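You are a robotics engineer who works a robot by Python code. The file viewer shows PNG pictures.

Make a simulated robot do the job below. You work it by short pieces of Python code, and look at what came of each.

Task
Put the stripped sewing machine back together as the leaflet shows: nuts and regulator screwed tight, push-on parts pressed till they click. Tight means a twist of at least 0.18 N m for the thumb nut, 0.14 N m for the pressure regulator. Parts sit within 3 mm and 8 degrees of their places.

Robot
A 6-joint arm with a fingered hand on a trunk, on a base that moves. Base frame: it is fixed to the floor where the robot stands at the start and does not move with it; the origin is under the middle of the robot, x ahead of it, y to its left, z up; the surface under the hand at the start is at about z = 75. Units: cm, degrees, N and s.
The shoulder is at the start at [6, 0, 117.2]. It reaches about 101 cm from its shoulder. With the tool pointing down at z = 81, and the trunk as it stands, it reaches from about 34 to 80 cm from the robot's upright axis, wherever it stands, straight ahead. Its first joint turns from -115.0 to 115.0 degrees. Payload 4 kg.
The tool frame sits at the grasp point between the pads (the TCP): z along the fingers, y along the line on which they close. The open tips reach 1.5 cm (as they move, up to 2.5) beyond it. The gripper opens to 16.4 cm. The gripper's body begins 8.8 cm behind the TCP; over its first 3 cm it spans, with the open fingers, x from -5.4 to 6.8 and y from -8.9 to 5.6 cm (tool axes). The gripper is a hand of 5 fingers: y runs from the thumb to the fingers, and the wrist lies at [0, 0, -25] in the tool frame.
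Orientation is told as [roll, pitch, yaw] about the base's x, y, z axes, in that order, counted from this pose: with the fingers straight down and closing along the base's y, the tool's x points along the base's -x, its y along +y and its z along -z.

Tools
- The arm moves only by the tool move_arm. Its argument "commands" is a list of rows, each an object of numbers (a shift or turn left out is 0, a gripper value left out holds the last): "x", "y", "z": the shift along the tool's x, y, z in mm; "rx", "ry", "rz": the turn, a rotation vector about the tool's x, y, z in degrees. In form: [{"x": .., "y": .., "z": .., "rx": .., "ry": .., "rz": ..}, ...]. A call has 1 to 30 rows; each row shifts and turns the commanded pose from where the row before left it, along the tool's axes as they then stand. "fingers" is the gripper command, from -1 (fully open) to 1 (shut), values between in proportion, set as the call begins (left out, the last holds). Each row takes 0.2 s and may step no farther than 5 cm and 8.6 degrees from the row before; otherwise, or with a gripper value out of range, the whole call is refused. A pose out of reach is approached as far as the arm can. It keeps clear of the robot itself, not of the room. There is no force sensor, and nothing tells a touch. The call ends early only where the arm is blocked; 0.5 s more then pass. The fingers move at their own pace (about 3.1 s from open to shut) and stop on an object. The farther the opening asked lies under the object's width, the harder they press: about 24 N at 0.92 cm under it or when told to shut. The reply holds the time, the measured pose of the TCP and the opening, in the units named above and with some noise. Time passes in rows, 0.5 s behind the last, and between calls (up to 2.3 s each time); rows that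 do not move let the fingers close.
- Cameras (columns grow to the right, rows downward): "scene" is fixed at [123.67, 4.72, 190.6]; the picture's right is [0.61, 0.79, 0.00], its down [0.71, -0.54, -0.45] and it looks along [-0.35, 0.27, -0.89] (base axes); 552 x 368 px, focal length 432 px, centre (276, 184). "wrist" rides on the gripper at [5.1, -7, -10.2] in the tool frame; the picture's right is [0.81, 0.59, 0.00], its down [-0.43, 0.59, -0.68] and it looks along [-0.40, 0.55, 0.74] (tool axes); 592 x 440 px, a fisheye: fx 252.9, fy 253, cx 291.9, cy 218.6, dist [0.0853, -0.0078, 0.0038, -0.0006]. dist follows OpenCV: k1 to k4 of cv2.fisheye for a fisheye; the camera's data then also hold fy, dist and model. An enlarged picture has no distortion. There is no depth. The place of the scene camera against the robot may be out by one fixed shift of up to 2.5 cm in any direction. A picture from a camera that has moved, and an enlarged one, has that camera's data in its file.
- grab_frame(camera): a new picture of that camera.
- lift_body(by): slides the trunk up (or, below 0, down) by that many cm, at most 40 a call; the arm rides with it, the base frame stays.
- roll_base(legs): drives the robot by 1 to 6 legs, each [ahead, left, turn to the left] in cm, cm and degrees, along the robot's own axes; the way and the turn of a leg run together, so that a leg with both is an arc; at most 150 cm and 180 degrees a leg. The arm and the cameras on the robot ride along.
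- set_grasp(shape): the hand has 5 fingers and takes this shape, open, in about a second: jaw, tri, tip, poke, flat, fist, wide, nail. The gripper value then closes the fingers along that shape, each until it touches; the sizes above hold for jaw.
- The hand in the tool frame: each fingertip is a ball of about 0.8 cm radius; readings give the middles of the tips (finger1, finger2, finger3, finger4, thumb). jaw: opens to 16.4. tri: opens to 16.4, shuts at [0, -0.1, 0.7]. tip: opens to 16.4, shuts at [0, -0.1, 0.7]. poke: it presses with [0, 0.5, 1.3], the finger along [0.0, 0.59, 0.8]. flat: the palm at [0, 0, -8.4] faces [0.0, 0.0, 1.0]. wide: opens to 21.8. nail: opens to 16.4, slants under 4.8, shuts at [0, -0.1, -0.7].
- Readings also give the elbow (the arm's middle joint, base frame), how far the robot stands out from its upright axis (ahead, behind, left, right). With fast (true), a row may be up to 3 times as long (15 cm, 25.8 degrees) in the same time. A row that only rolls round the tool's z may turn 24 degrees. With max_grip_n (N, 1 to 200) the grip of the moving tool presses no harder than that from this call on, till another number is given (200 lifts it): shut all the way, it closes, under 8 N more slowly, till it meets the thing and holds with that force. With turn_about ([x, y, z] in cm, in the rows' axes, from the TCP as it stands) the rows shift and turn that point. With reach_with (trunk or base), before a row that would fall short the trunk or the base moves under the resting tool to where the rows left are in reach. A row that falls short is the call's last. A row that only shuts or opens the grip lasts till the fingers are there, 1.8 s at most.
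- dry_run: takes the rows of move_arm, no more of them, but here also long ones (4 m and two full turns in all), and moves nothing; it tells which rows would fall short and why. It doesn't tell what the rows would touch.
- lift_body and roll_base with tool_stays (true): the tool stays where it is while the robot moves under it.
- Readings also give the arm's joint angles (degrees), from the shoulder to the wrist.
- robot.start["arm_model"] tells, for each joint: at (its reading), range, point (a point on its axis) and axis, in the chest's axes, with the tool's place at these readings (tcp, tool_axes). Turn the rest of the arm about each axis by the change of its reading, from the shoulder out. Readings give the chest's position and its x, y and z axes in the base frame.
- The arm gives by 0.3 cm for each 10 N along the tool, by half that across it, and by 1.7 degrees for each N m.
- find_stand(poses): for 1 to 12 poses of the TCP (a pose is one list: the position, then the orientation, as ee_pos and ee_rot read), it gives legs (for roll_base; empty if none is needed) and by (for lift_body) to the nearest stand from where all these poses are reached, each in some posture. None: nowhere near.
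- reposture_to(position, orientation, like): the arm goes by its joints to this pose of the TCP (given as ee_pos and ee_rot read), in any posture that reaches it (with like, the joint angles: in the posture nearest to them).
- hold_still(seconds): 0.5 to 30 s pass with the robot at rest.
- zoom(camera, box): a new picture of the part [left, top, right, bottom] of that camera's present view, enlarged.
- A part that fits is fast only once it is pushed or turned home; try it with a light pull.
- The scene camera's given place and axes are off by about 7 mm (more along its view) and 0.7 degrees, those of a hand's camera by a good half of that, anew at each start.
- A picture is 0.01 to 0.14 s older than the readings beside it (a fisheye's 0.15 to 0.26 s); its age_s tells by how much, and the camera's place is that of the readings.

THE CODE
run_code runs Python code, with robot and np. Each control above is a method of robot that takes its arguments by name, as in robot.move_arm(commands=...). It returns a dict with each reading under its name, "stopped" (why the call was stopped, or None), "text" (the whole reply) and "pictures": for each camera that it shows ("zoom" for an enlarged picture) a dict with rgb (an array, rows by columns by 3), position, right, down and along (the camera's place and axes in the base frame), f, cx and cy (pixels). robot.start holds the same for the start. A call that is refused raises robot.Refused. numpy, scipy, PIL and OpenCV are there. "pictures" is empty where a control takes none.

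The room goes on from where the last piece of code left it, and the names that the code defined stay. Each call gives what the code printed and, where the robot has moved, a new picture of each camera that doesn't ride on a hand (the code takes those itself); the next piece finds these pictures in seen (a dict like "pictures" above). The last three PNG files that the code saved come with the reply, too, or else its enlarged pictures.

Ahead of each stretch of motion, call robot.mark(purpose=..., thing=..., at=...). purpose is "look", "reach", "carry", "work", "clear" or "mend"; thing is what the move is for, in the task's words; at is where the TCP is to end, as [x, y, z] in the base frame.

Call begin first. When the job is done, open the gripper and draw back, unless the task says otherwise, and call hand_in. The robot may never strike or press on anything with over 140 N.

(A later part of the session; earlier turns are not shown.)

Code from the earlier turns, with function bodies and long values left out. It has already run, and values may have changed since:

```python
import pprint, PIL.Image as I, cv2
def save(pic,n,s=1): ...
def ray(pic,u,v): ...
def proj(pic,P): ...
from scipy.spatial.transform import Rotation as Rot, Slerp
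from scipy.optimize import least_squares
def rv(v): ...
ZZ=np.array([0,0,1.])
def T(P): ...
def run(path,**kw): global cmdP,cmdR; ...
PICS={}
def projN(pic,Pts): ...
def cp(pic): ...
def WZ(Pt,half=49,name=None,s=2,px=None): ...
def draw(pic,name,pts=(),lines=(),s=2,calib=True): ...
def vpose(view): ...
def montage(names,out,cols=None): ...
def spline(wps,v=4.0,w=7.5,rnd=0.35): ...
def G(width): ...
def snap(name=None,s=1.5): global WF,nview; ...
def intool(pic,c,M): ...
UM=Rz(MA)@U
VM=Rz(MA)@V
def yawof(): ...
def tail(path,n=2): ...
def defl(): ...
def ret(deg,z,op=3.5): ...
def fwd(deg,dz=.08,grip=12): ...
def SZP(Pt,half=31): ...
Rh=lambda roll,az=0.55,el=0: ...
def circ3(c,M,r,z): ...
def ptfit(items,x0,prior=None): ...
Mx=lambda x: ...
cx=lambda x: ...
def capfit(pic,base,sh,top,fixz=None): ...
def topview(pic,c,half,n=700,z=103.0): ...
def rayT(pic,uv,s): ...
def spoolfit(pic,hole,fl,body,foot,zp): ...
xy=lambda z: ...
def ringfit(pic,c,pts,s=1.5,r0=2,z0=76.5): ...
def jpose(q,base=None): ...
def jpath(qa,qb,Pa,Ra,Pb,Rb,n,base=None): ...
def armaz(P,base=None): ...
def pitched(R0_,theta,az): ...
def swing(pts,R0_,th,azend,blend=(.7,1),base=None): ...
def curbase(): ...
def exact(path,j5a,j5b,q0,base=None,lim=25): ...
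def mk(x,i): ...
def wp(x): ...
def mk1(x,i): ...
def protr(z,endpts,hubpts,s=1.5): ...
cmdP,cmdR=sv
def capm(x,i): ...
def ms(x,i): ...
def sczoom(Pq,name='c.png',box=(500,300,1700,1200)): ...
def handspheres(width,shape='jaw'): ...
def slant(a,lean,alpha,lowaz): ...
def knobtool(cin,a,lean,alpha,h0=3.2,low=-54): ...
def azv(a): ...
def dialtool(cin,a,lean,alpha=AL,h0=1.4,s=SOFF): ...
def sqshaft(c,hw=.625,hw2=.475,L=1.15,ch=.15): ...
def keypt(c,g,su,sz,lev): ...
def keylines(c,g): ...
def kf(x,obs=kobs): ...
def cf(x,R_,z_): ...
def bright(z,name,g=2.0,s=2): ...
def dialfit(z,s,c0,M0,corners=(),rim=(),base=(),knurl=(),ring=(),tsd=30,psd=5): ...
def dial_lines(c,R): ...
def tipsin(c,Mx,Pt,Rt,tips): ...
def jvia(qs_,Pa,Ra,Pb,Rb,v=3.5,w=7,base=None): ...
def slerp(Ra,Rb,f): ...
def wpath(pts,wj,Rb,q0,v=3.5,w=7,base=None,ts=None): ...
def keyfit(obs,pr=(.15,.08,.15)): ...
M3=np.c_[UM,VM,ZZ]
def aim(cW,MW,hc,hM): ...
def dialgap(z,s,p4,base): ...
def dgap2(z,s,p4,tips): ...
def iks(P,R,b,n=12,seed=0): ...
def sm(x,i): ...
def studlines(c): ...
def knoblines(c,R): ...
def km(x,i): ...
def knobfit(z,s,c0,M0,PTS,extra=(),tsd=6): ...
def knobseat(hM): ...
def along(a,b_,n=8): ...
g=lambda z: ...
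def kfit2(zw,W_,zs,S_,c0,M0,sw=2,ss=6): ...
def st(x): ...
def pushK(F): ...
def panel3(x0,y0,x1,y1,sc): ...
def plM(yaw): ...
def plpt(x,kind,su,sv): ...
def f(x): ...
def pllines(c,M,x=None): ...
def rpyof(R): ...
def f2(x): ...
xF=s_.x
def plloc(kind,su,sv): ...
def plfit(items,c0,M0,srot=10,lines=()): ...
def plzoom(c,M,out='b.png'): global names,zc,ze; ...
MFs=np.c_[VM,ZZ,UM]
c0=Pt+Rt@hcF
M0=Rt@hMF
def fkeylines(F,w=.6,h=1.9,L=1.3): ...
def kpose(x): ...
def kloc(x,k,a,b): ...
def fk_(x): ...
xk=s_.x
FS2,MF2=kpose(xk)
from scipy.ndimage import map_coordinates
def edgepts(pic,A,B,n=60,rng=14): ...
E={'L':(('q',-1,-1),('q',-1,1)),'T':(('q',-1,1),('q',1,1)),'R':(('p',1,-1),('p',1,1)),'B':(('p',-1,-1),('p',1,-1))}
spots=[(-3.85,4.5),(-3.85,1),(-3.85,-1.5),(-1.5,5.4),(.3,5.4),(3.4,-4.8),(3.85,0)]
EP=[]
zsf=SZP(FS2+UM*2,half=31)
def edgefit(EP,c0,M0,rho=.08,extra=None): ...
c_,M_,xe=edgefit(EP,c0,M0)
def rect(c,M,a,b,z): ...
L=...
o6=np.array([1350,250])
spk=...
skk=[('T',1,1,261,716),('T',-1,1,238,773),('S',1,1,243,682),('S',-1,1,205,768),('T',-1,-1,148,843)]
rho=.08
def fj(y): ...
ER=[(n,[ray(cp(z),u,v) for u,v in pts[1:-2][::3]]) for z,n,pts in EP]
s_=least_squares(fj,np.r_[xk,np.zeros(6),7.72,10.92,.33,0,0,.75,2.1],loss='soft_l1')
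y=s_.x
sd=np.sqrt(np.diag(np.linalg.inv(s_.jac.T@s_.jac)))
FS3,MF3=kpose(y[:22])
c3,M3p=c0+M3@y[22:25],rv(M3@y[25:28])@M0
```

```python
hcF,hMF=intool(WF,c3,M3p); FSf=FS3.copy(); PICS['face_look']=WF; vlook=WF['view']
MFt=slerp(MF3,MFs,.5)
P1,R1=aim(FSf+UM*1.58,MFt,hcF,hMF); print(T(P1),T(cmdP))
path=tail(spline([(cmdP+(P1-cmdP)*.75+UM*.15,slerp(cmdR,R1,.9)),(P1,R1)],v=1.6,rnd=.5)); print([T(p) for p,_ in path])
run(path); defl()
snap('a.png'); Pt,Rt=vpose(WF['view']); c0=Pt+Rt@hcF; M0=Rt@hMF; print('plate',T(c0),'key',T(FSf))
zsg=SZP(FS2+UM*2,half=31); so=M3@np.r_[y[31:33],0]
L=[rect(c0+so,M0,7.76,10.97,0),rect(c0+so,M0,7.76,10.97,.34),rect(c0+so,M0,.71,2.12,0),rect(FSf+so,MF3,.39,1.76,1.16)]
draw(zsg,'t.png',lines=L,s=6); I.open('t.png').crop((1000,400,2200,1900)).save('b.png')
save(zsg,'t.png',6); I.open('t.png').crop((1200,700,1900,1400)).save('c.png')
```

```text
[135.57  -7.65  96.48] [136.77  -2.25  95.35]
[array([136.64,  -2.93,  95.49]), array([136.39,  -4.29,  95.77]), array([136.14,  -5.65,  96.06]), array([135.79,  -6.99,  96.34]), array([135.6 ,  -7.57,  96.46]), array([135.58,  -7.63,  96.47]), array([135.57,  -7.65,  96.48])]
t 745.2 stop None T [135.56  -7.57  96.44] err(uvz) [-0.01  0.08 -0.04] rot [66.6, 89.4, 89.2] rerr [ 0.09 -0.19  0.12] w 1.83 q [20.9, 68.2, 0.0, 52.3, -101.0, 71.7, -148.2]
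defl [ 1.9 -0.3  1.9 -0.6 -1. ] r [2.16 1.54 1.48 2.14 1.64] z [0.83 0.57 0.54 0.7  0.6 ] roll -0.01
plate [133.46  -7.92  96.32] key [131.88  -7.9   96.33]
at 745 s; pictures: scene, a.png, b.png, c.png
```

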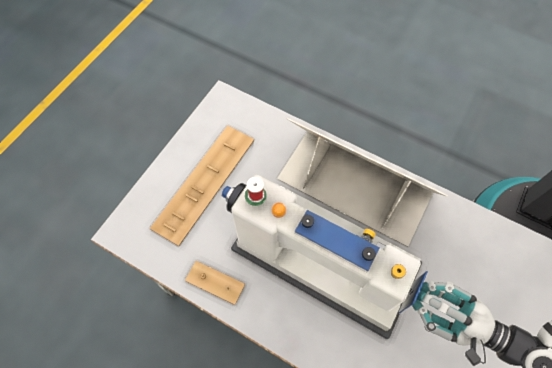

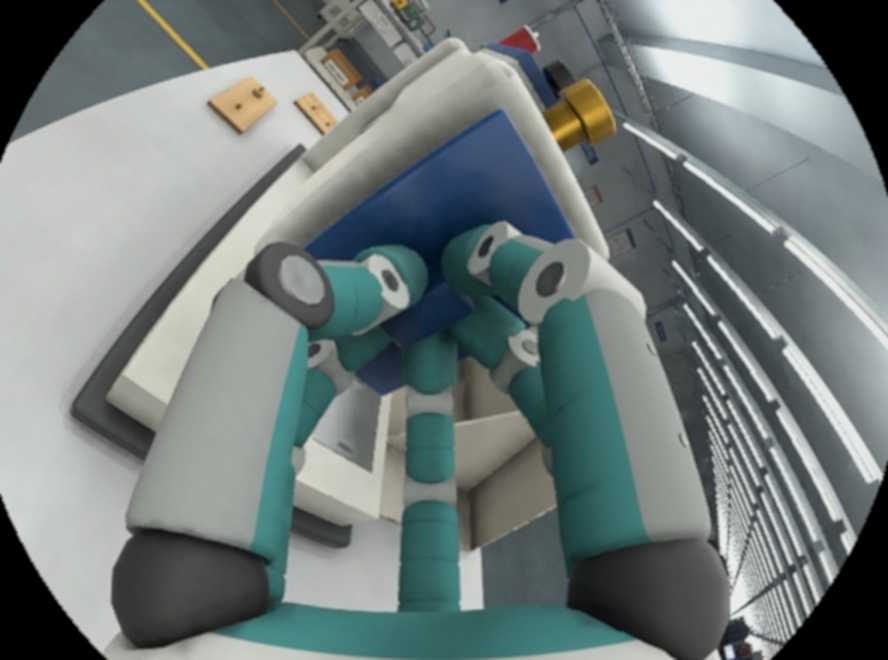

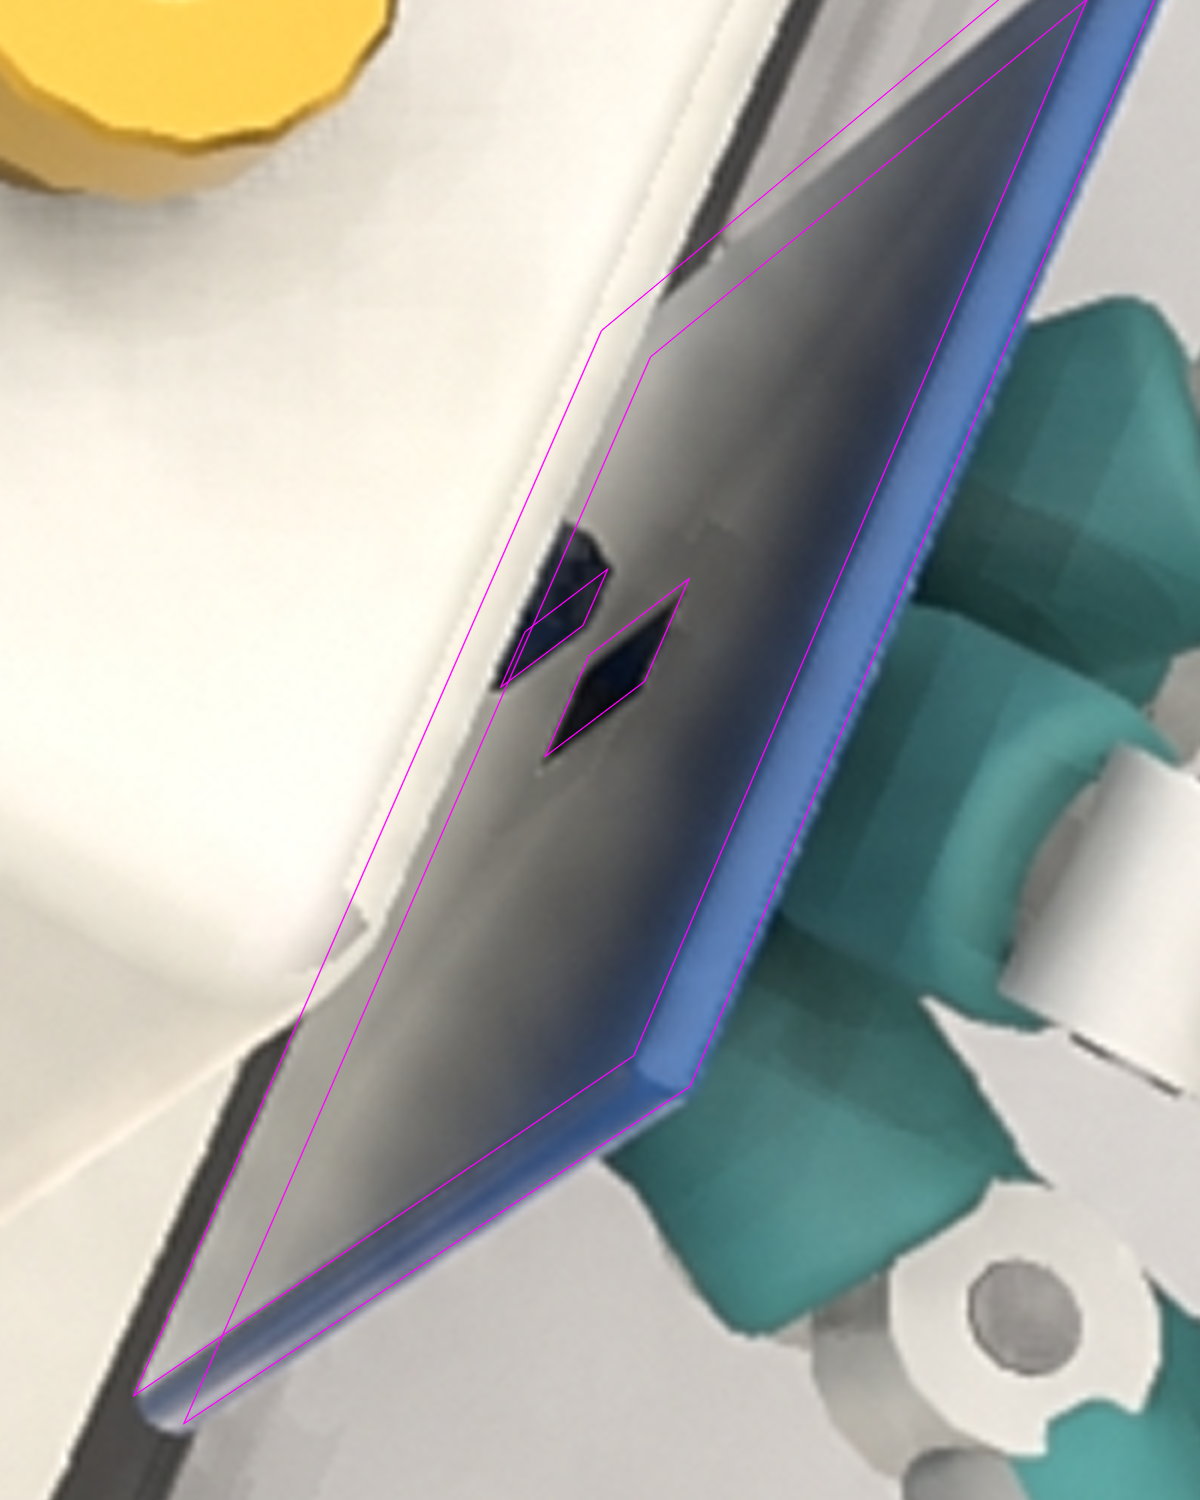

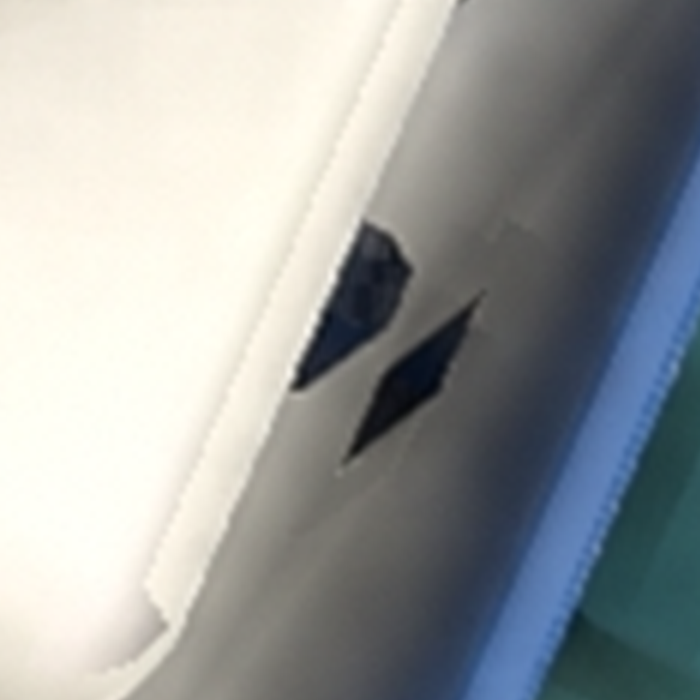

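```python
PA=cmdP+VM*.04; RA=cmdR.copy()
path=tail([(PA-UM*d,RA) for d in (.12,.32,.52,.75,1.0,1.25)],n=1)
run(path); defl()
snap(); Pt,Rt=vpose(WF['view']); c0=Pt+Rt@hcF; M0=Rt@hMF; print('plate',T(c0),'key',T(FSf))
def scplate(c,M,name):
    z=SZP(FS2+UM*2,half=31)
    L=[rect(c+so,M,7.76,10.97,0),rect(c+so,M,7.76,10.97,.34)]
    draw(z,'t.png',lines=L,s=6); I.open('t.png').crop((900,100,2100,1900)).resize((800,1200)).save('t0.png')
    save(z,'t.png',6); I.open('t.png').crop((900,100,2100,1900)).resize((800,1200)).save('t1.png'); montage(['t0.png','t1.png'],name,2); return z
zs1=scplate(c0,M0,'b.png')
zw1=WZ(c0+M0@np.array([-3.5,5,.2]),half=49); draw(zw1,'c.png',lines=[rect(c0,M0,7.76,10.97,0)],s=2)
```

```text
t 746.6 stop None T [134.18  -7.52  96.42] err(uvz) [-0.14  0.1  -0.06] rot [69.8, 89.4, 92.3] rerr [ 0.09 -0.16  0.02] w 1.83 q [21.8, 69.0, 0.0, 50.6, -101.3, 70.8, -148.8]
defl [ 1.9 -0.3  1.9 -0.6 -1. ] r [2.16 1.54 1.48 2.14 1.64] z [0.83 0.57 0.54 0.7  0.6 ] roll -0.02
plate [132.13  -7.83  96.35] key [131.88  -7.9   96.33]
at 747 s; pictures: scene, b.png, c.png
```

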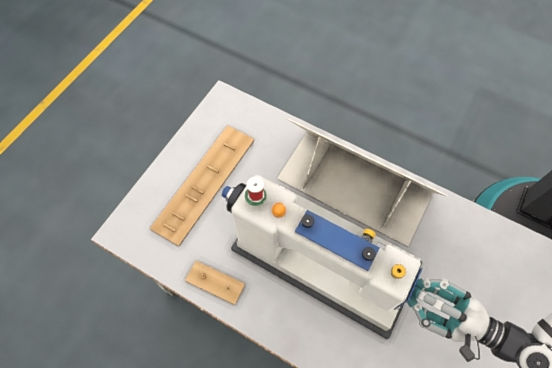

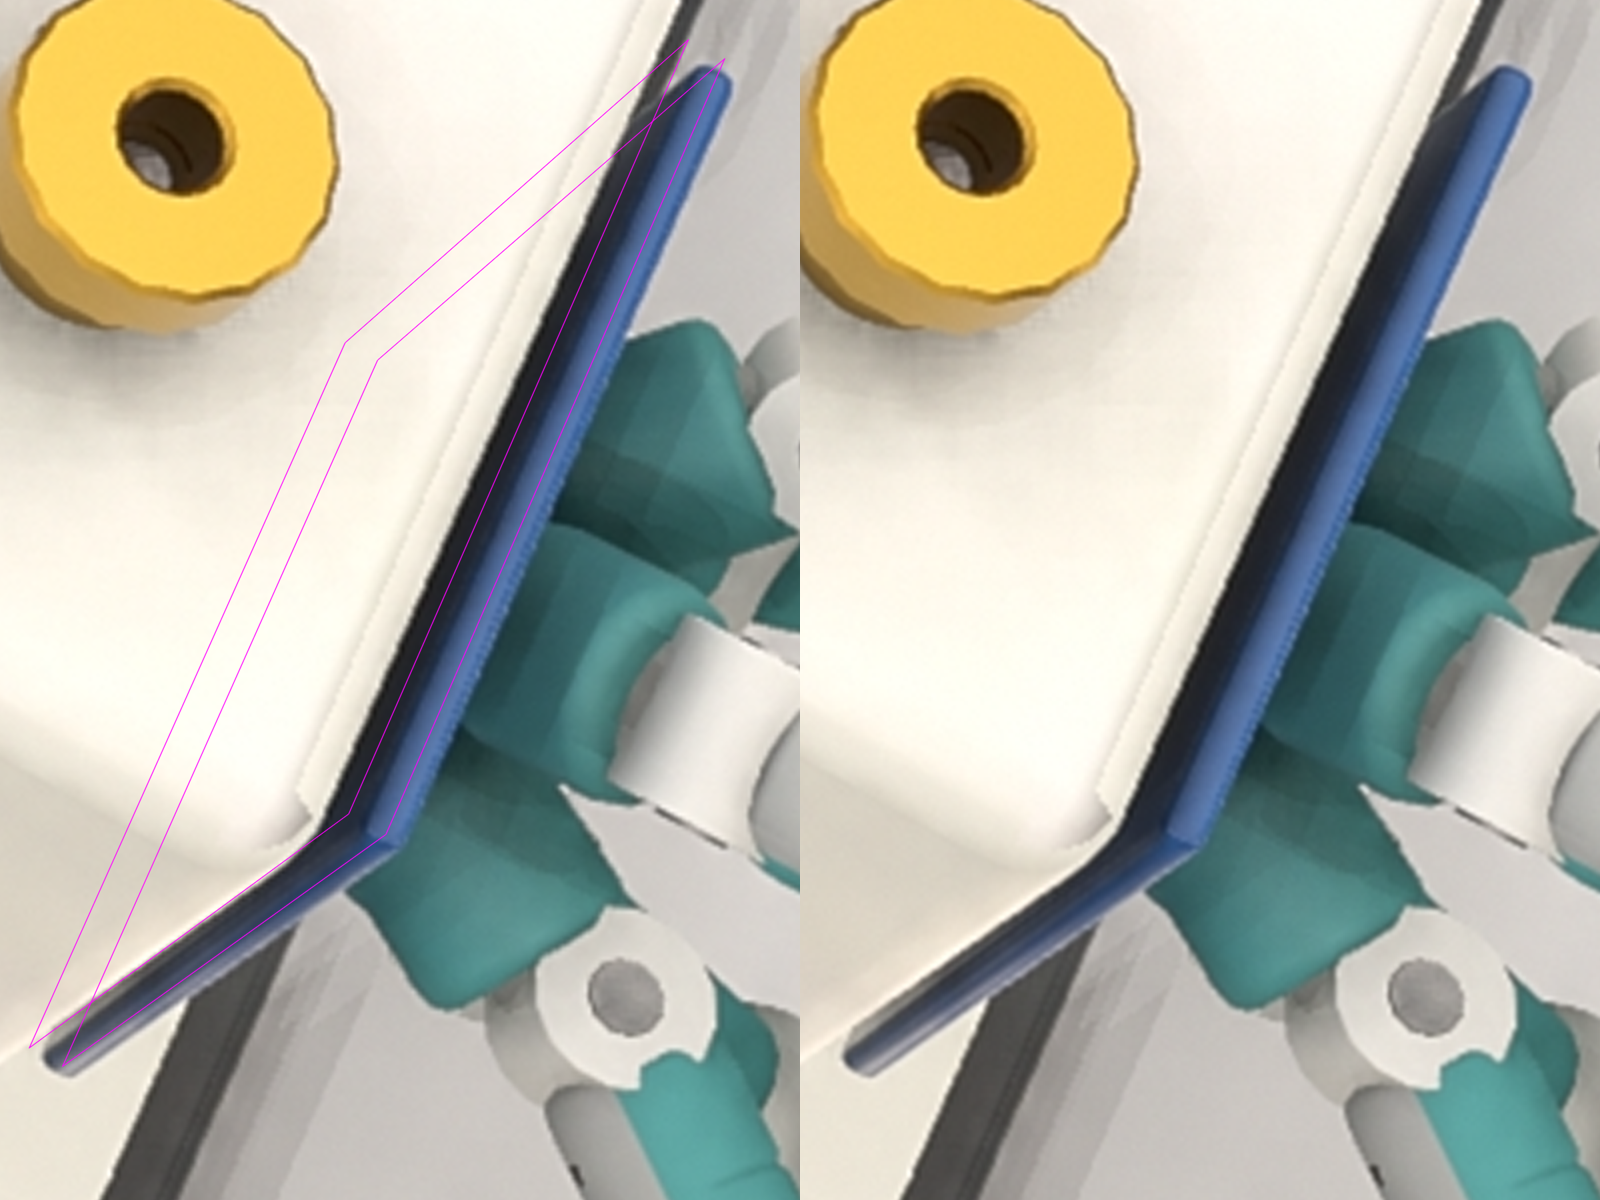

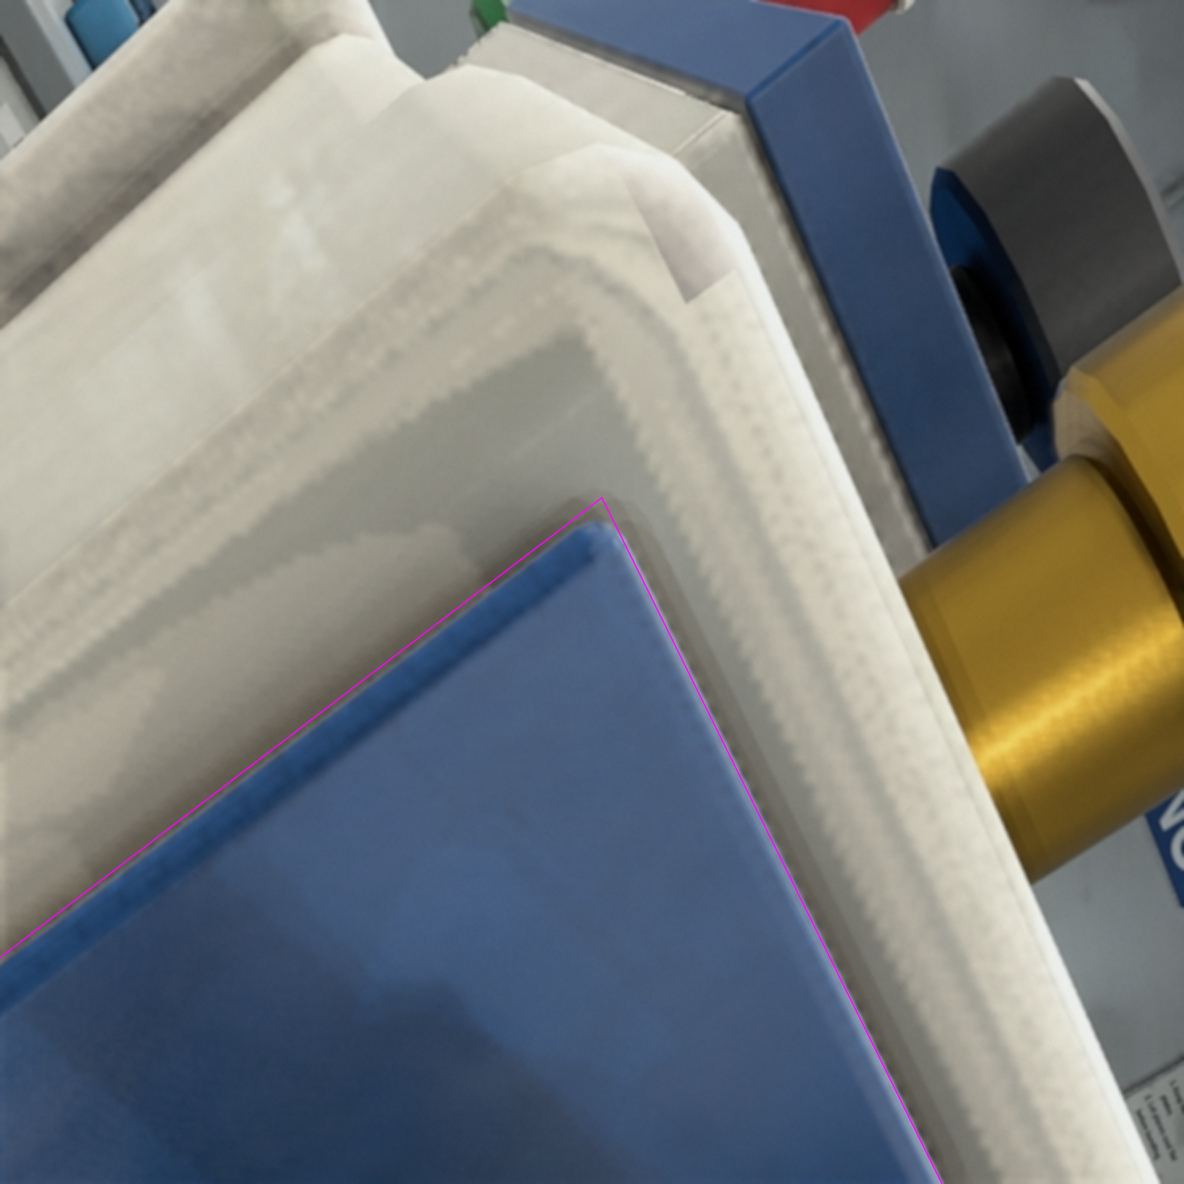

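```python
def uprof(z,vs=(-10.9,-8,-4.9),zt=101.8):
    p=cp(z); im=z['rgb'].astype(float); us=np.arange(131.2,134.2,.01); out=[]
    for v in vs:
        pr=np.zeros((3,len(us)))
        for dv in np.linspace(-.4,.4,9):
            P=np.array([FSf+so+UM*(u-131.88)+VM*(v+dv+7.9)+ZZ*(zt-96.33) for u in us]); x,yy=projN(p,P)
            pr+=np.array([map_coordinates(im[...,k],[yy-.5,x-.5],order=1) for k in range(3)])/9
        bl=pr[2]-np.maximum(pr[0],pr[1]); k=np.where(bl>bl.max()*.5)[0]; out.append((round(us[k.min()],2),round(us[k.max()],2)))
    return out
print('before',uprof(zsg),uprof(zs1))
robot.mark(purpose='work',thing='face plate',at=[float(x) for x in PA-UM*1.62])
PS=PA-UM*1.6
run([(PA-UM*d,RA) for d in (1.45,1.62,1.72,1.75)]); defl()
snap(); Pt,Rt=vpose(WF['view']); c0=Pt+Rt@hcF; M0=Rt@hMF; print('plate',T(c0),'key',T(FSf))
zs2=scplate(FSf,MF3,'b.png'); print(uprof(zs2))
```

```text
before [(np.float64(133.38), np.float64(133.81)), (np.float64(133.41), np.float64(133.82)), (np.float64(133.41), np.float64(133.81))] [(np.float64(132.28), np.float64(132.63)), (np.float64(132.29), np.float64(132.64)), (np.float64(132.29), np.float64(132.62))]
t 747.7 stop None T [133.82  -7.52  96.55] err(uvz) [-0.    0.1   0.07] rot [74.4, 89.5, 97.0] rerr [-0.02 -0.12  0.12] w 1.84 q [22.1, 69.3, 0.0, 50.0, -101.4, 70.4, -149.1]
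defl [ 1.9 -0.3  1.9 -0.6 -1. ] r [2.16 1.54 1.48 2.14 1.64] z [0.83 0.57 0.54 0.7  0.6 ] roll 0.06
plate [131.82  -7.89  96.44] key [131.88  -7.9   96.33]
[(np.float64(132.05), np.float64(132.34)), (np.float64(132.05), np.float64(132.34)), (np.float64(132.05), np.float64(132.31))]
at 748 s; pictures: scene, b.png
```

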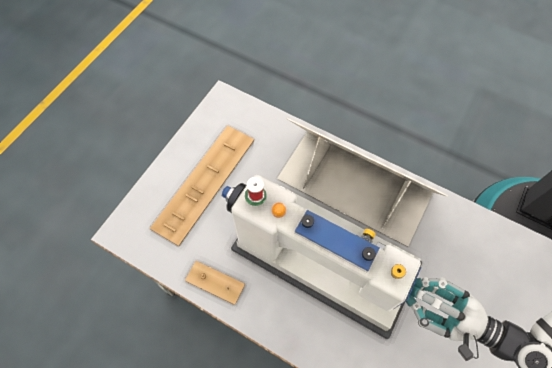

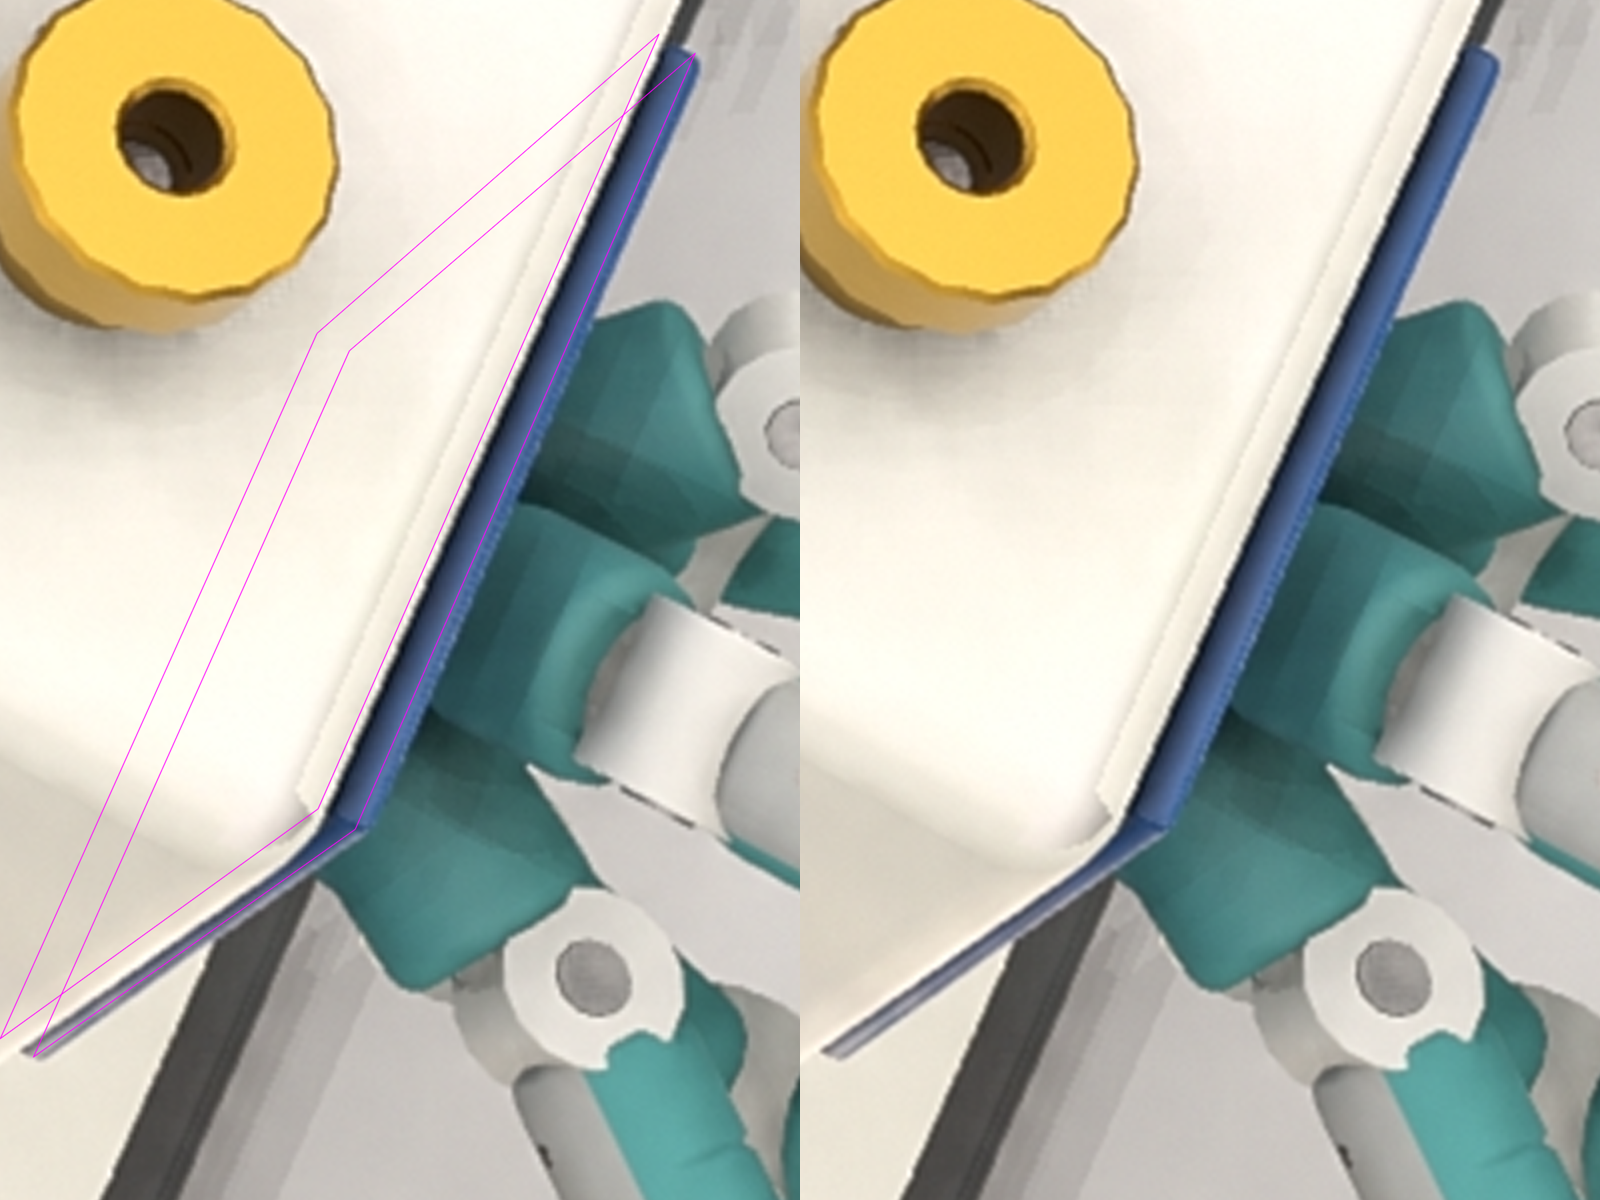

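```python
run([(PA-UM*d,RA) for d in (1.9,2.1,2.35,2.6,2.8,2.9,2.92,2.92)],max_grip_n=15); defl()
snap(); zs3=scplate(FSf,MF3,'b.png'); print(uprof(zs3))
zw2=WZ(FSf+MF3@np.array([-3.5,5,.2]),half=49); save(zw2,'c.png',1.6)
```

```text
t 749.3 stop None T [133.7   -7.8   96.47] err(uvz) [ 1.05 -0.16 -0.01] rot [100.1, 89.5, 122.9] rerr [-0.09  0.09  0.32] w 1.92 q [22.4, 70.1, 0.0, 48.8, -101.6, 69.9, -149.5]
defl [ 4.5  9.3 -7.7 -3.1 -1.7] r [1.92 1.51 1.48 2.26 1.34] z [0.66 0.52 0.66 0.72 0.53] roll 0.05
[(np.float64(132.04), np.float64(132.32)), (np.float64(132.04), np.float64(132.32)), (np.float64(132.04), np.float64(132.3))]
at 749 s; pictures: scene, b.png, c.png
```

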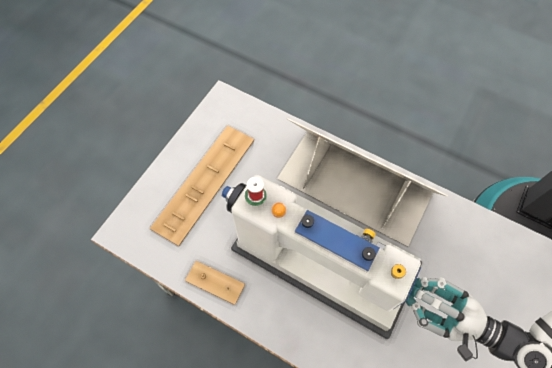

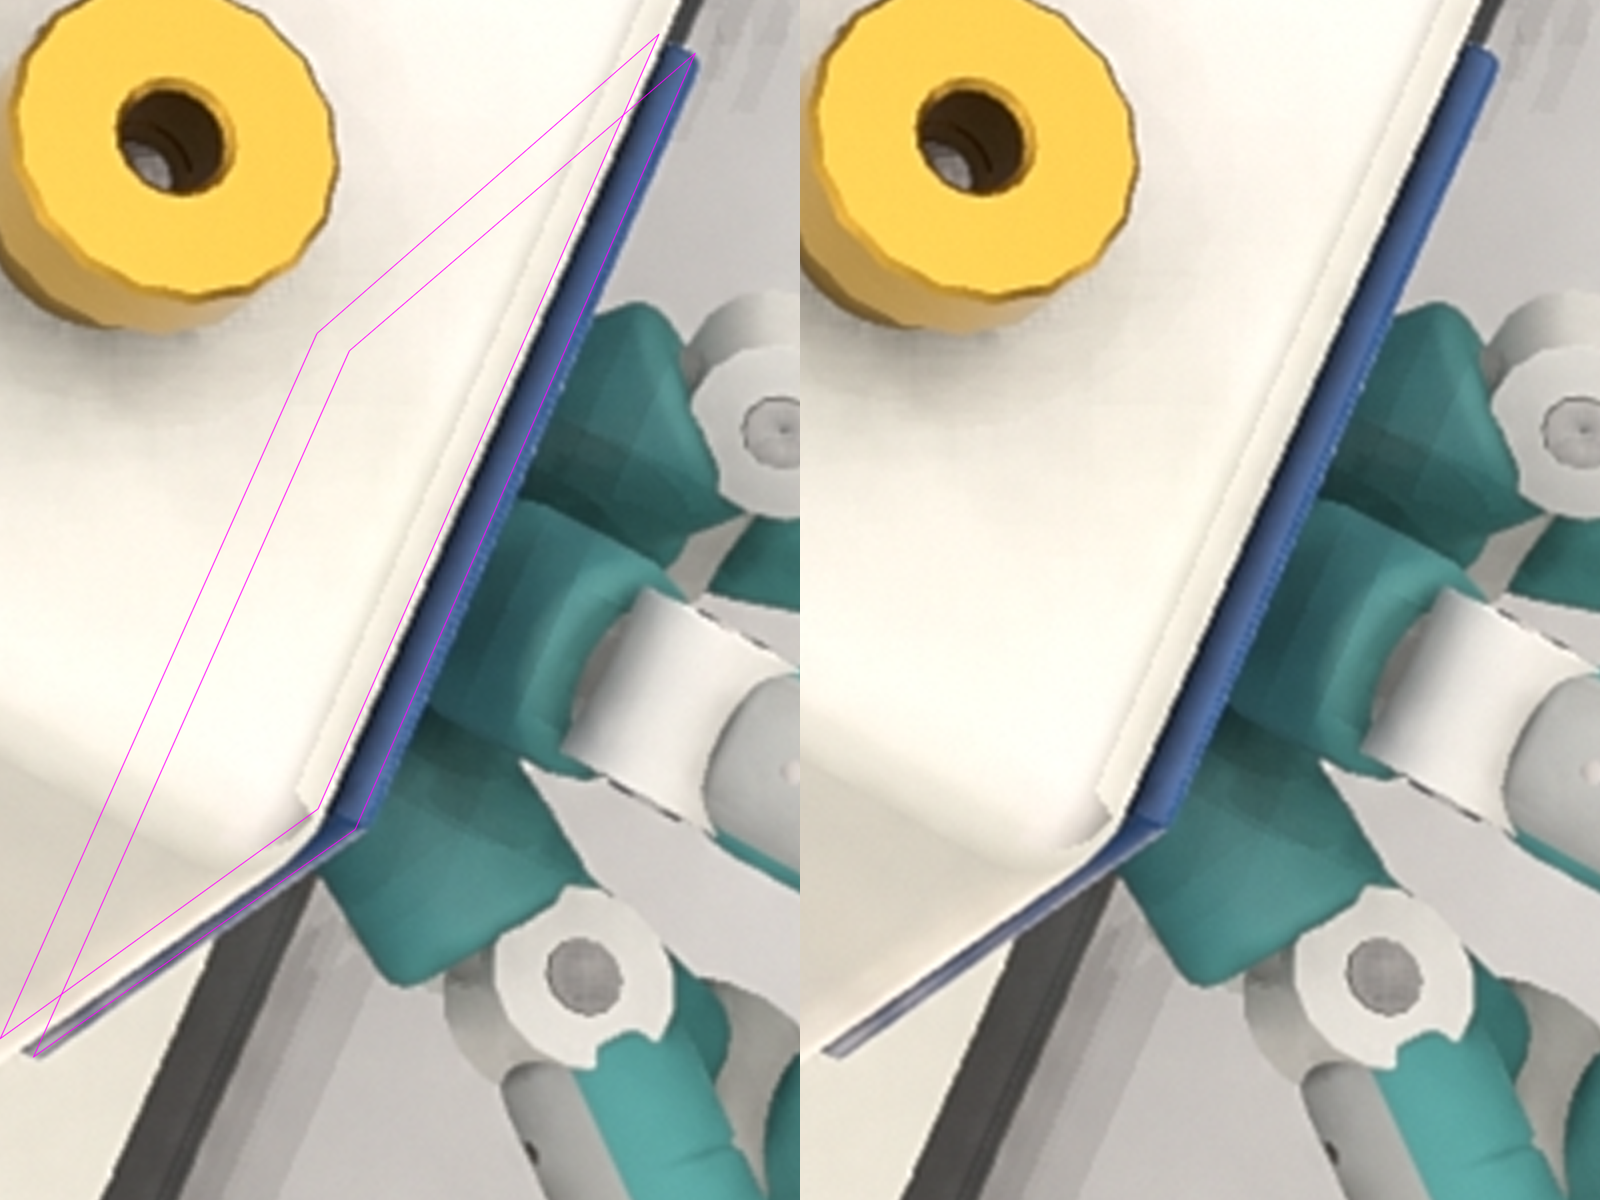

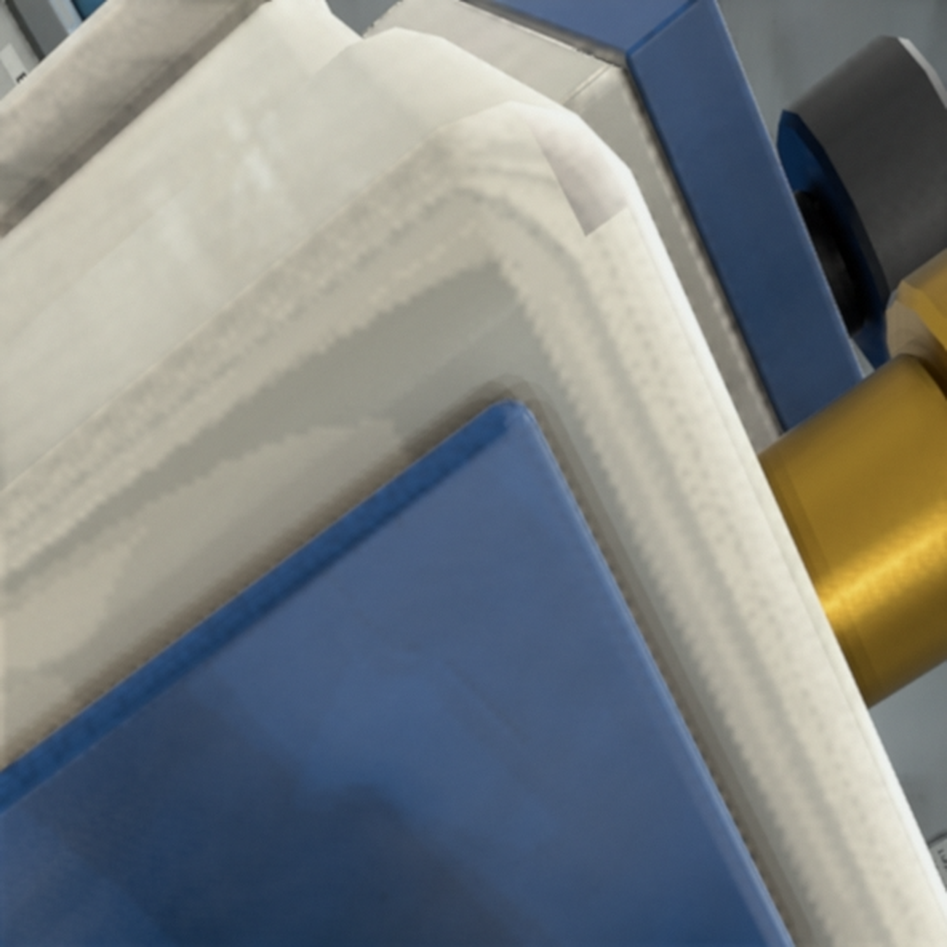

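```python
run([(PA-UM*d,RA) for d in (3.08,3.25,3.38,3.42,3.42)]); defl()
snap(); zs4=scplate(FSf,MF3,'b.png'); print(uprof(zs4))
print(np.abs(zs4['rgb'].astype(float)-zs3['rgb'].astype(float))[:150,:250].mean())
```

```text
t 750.4 stop None T [133.68  -7.8   96.49] err(uvz) [ 1.53 -0.16  0.01] rot [103.9, 89.4, 126.9] rerr [-0.03  0.17  0.52] w 1.94 q [22.5, 70.5, 0.0, 48.2, -101.6, 69.7, -149.7]
defl [  6.   10.8 -13.2  -7.1  -1.7] r [2.08 1.48 1.44 2.11 1.34] z [0.69 0.54 0.6  0.54 0.53] roll -0.04
[(np.float64(132.03), np.float64(132.32)), (np.float64(132.04), np.float64(132.32)), (np.float64(132.04), np.float64(132.3))]
0.8071466666666667
at 750 s; pictures: scene, b.png
```

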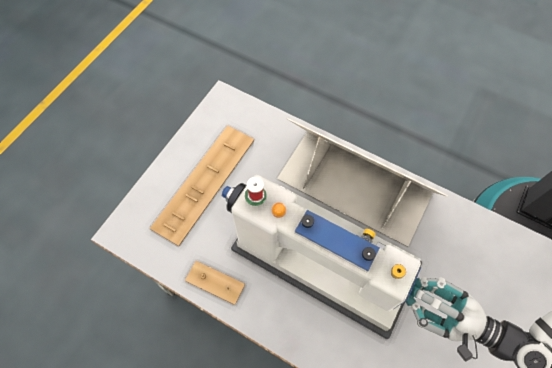

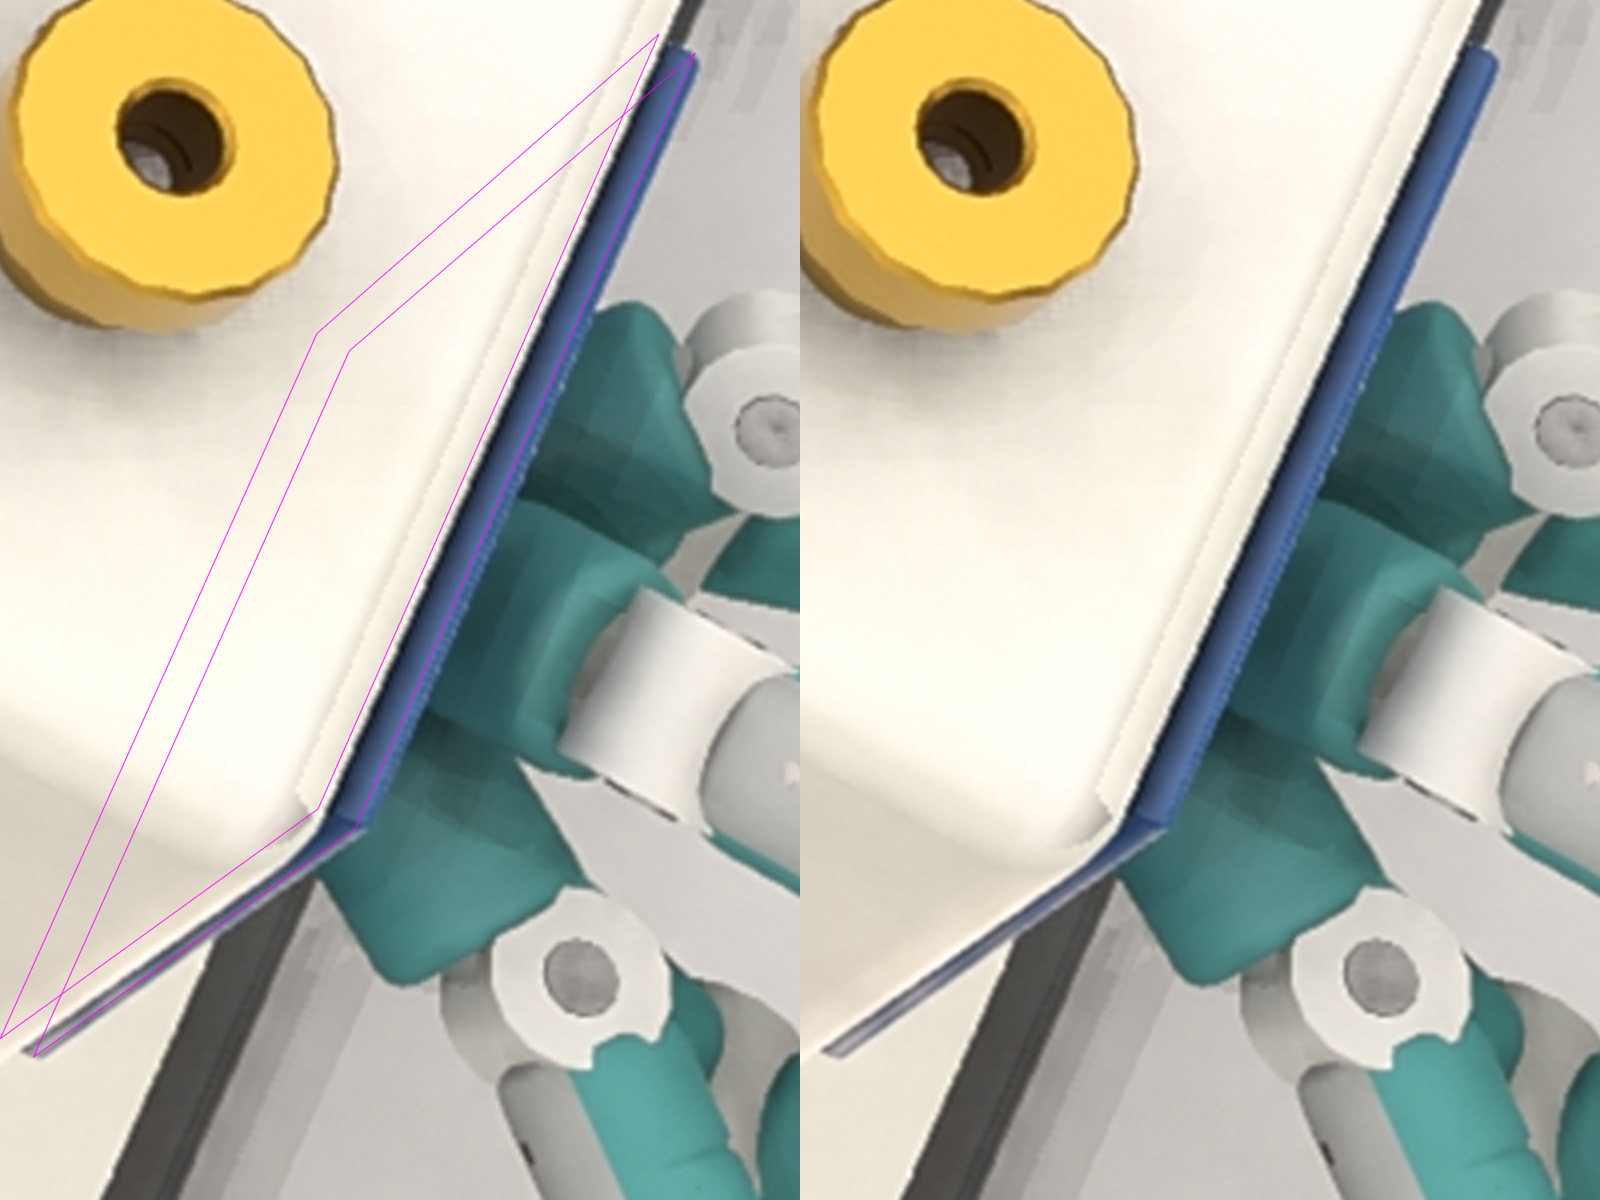

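```python
run([(PA-UM*d,RA) for d in (3.1,2.6,2.1,1.75,1.62)],max_grip_n=8); defl()
snap(); zs5=scplate(FSf,MF3,'a.png'); print(uprof(zs5))
run([(PA-UM*d,RA) for d in (1.62,1.62,1.58,1.52,1.46,1.4,1.36)],max_grip_n=2,fingers=G(1.6)); defl()
snap(); zs6=scplate(FSf,MF3,'b.png'); print(uprof(zs6))
```

```text
t 751.9 stop None T [133.76  -7.54  96.45] err(uvz) [-0.19  0.08 -0.03] rot [69.1, 89.5, 91.7] rerr [-0.01 -0.17  0.12] w 1.87 q [22.1, 69.1, 0.0, 50.3, -101.5, 70.3, -148.9]
defl [ 4.8  6.4 -7.8 -2.1 -1.4] r [2.06 1.52 1.42 2.19 1.61] z [0.67 0.54 0.61 0.7  0.57] roll 0.07
[(np.float64(132.03), np.float64(132.33)), (np.float64(132.04), np.float64(132.32)), (np.float64(132.04), np.float64(132.3))]
t 753.5 stop None T [134.05  -7.58  96.58] err(uvz) [-0.16  0.04  0.1 ] rot [69.5, 89.4, 92.0] rerr [ 0.09 -0.16  0.02] w 1.79 q [22.0, 69.2, 0.0, 50.2, -101.3, 70.6, -149.0]
defl [ 6.7  4.7 -4.6 -2.5 -0.7] r [2.14 1.52 1.44 2.32 1.66] z [0.79 0.61 0.61 0.7  0.63] roll -0.02
[(np.float64(132.03), np.float64(132.33)), (np.float64(132.05), np.float64(132.33)), (np.float64(132.04), np.float64(132.3))]
at 754 s; pictures: scene, a.png, b.png
```

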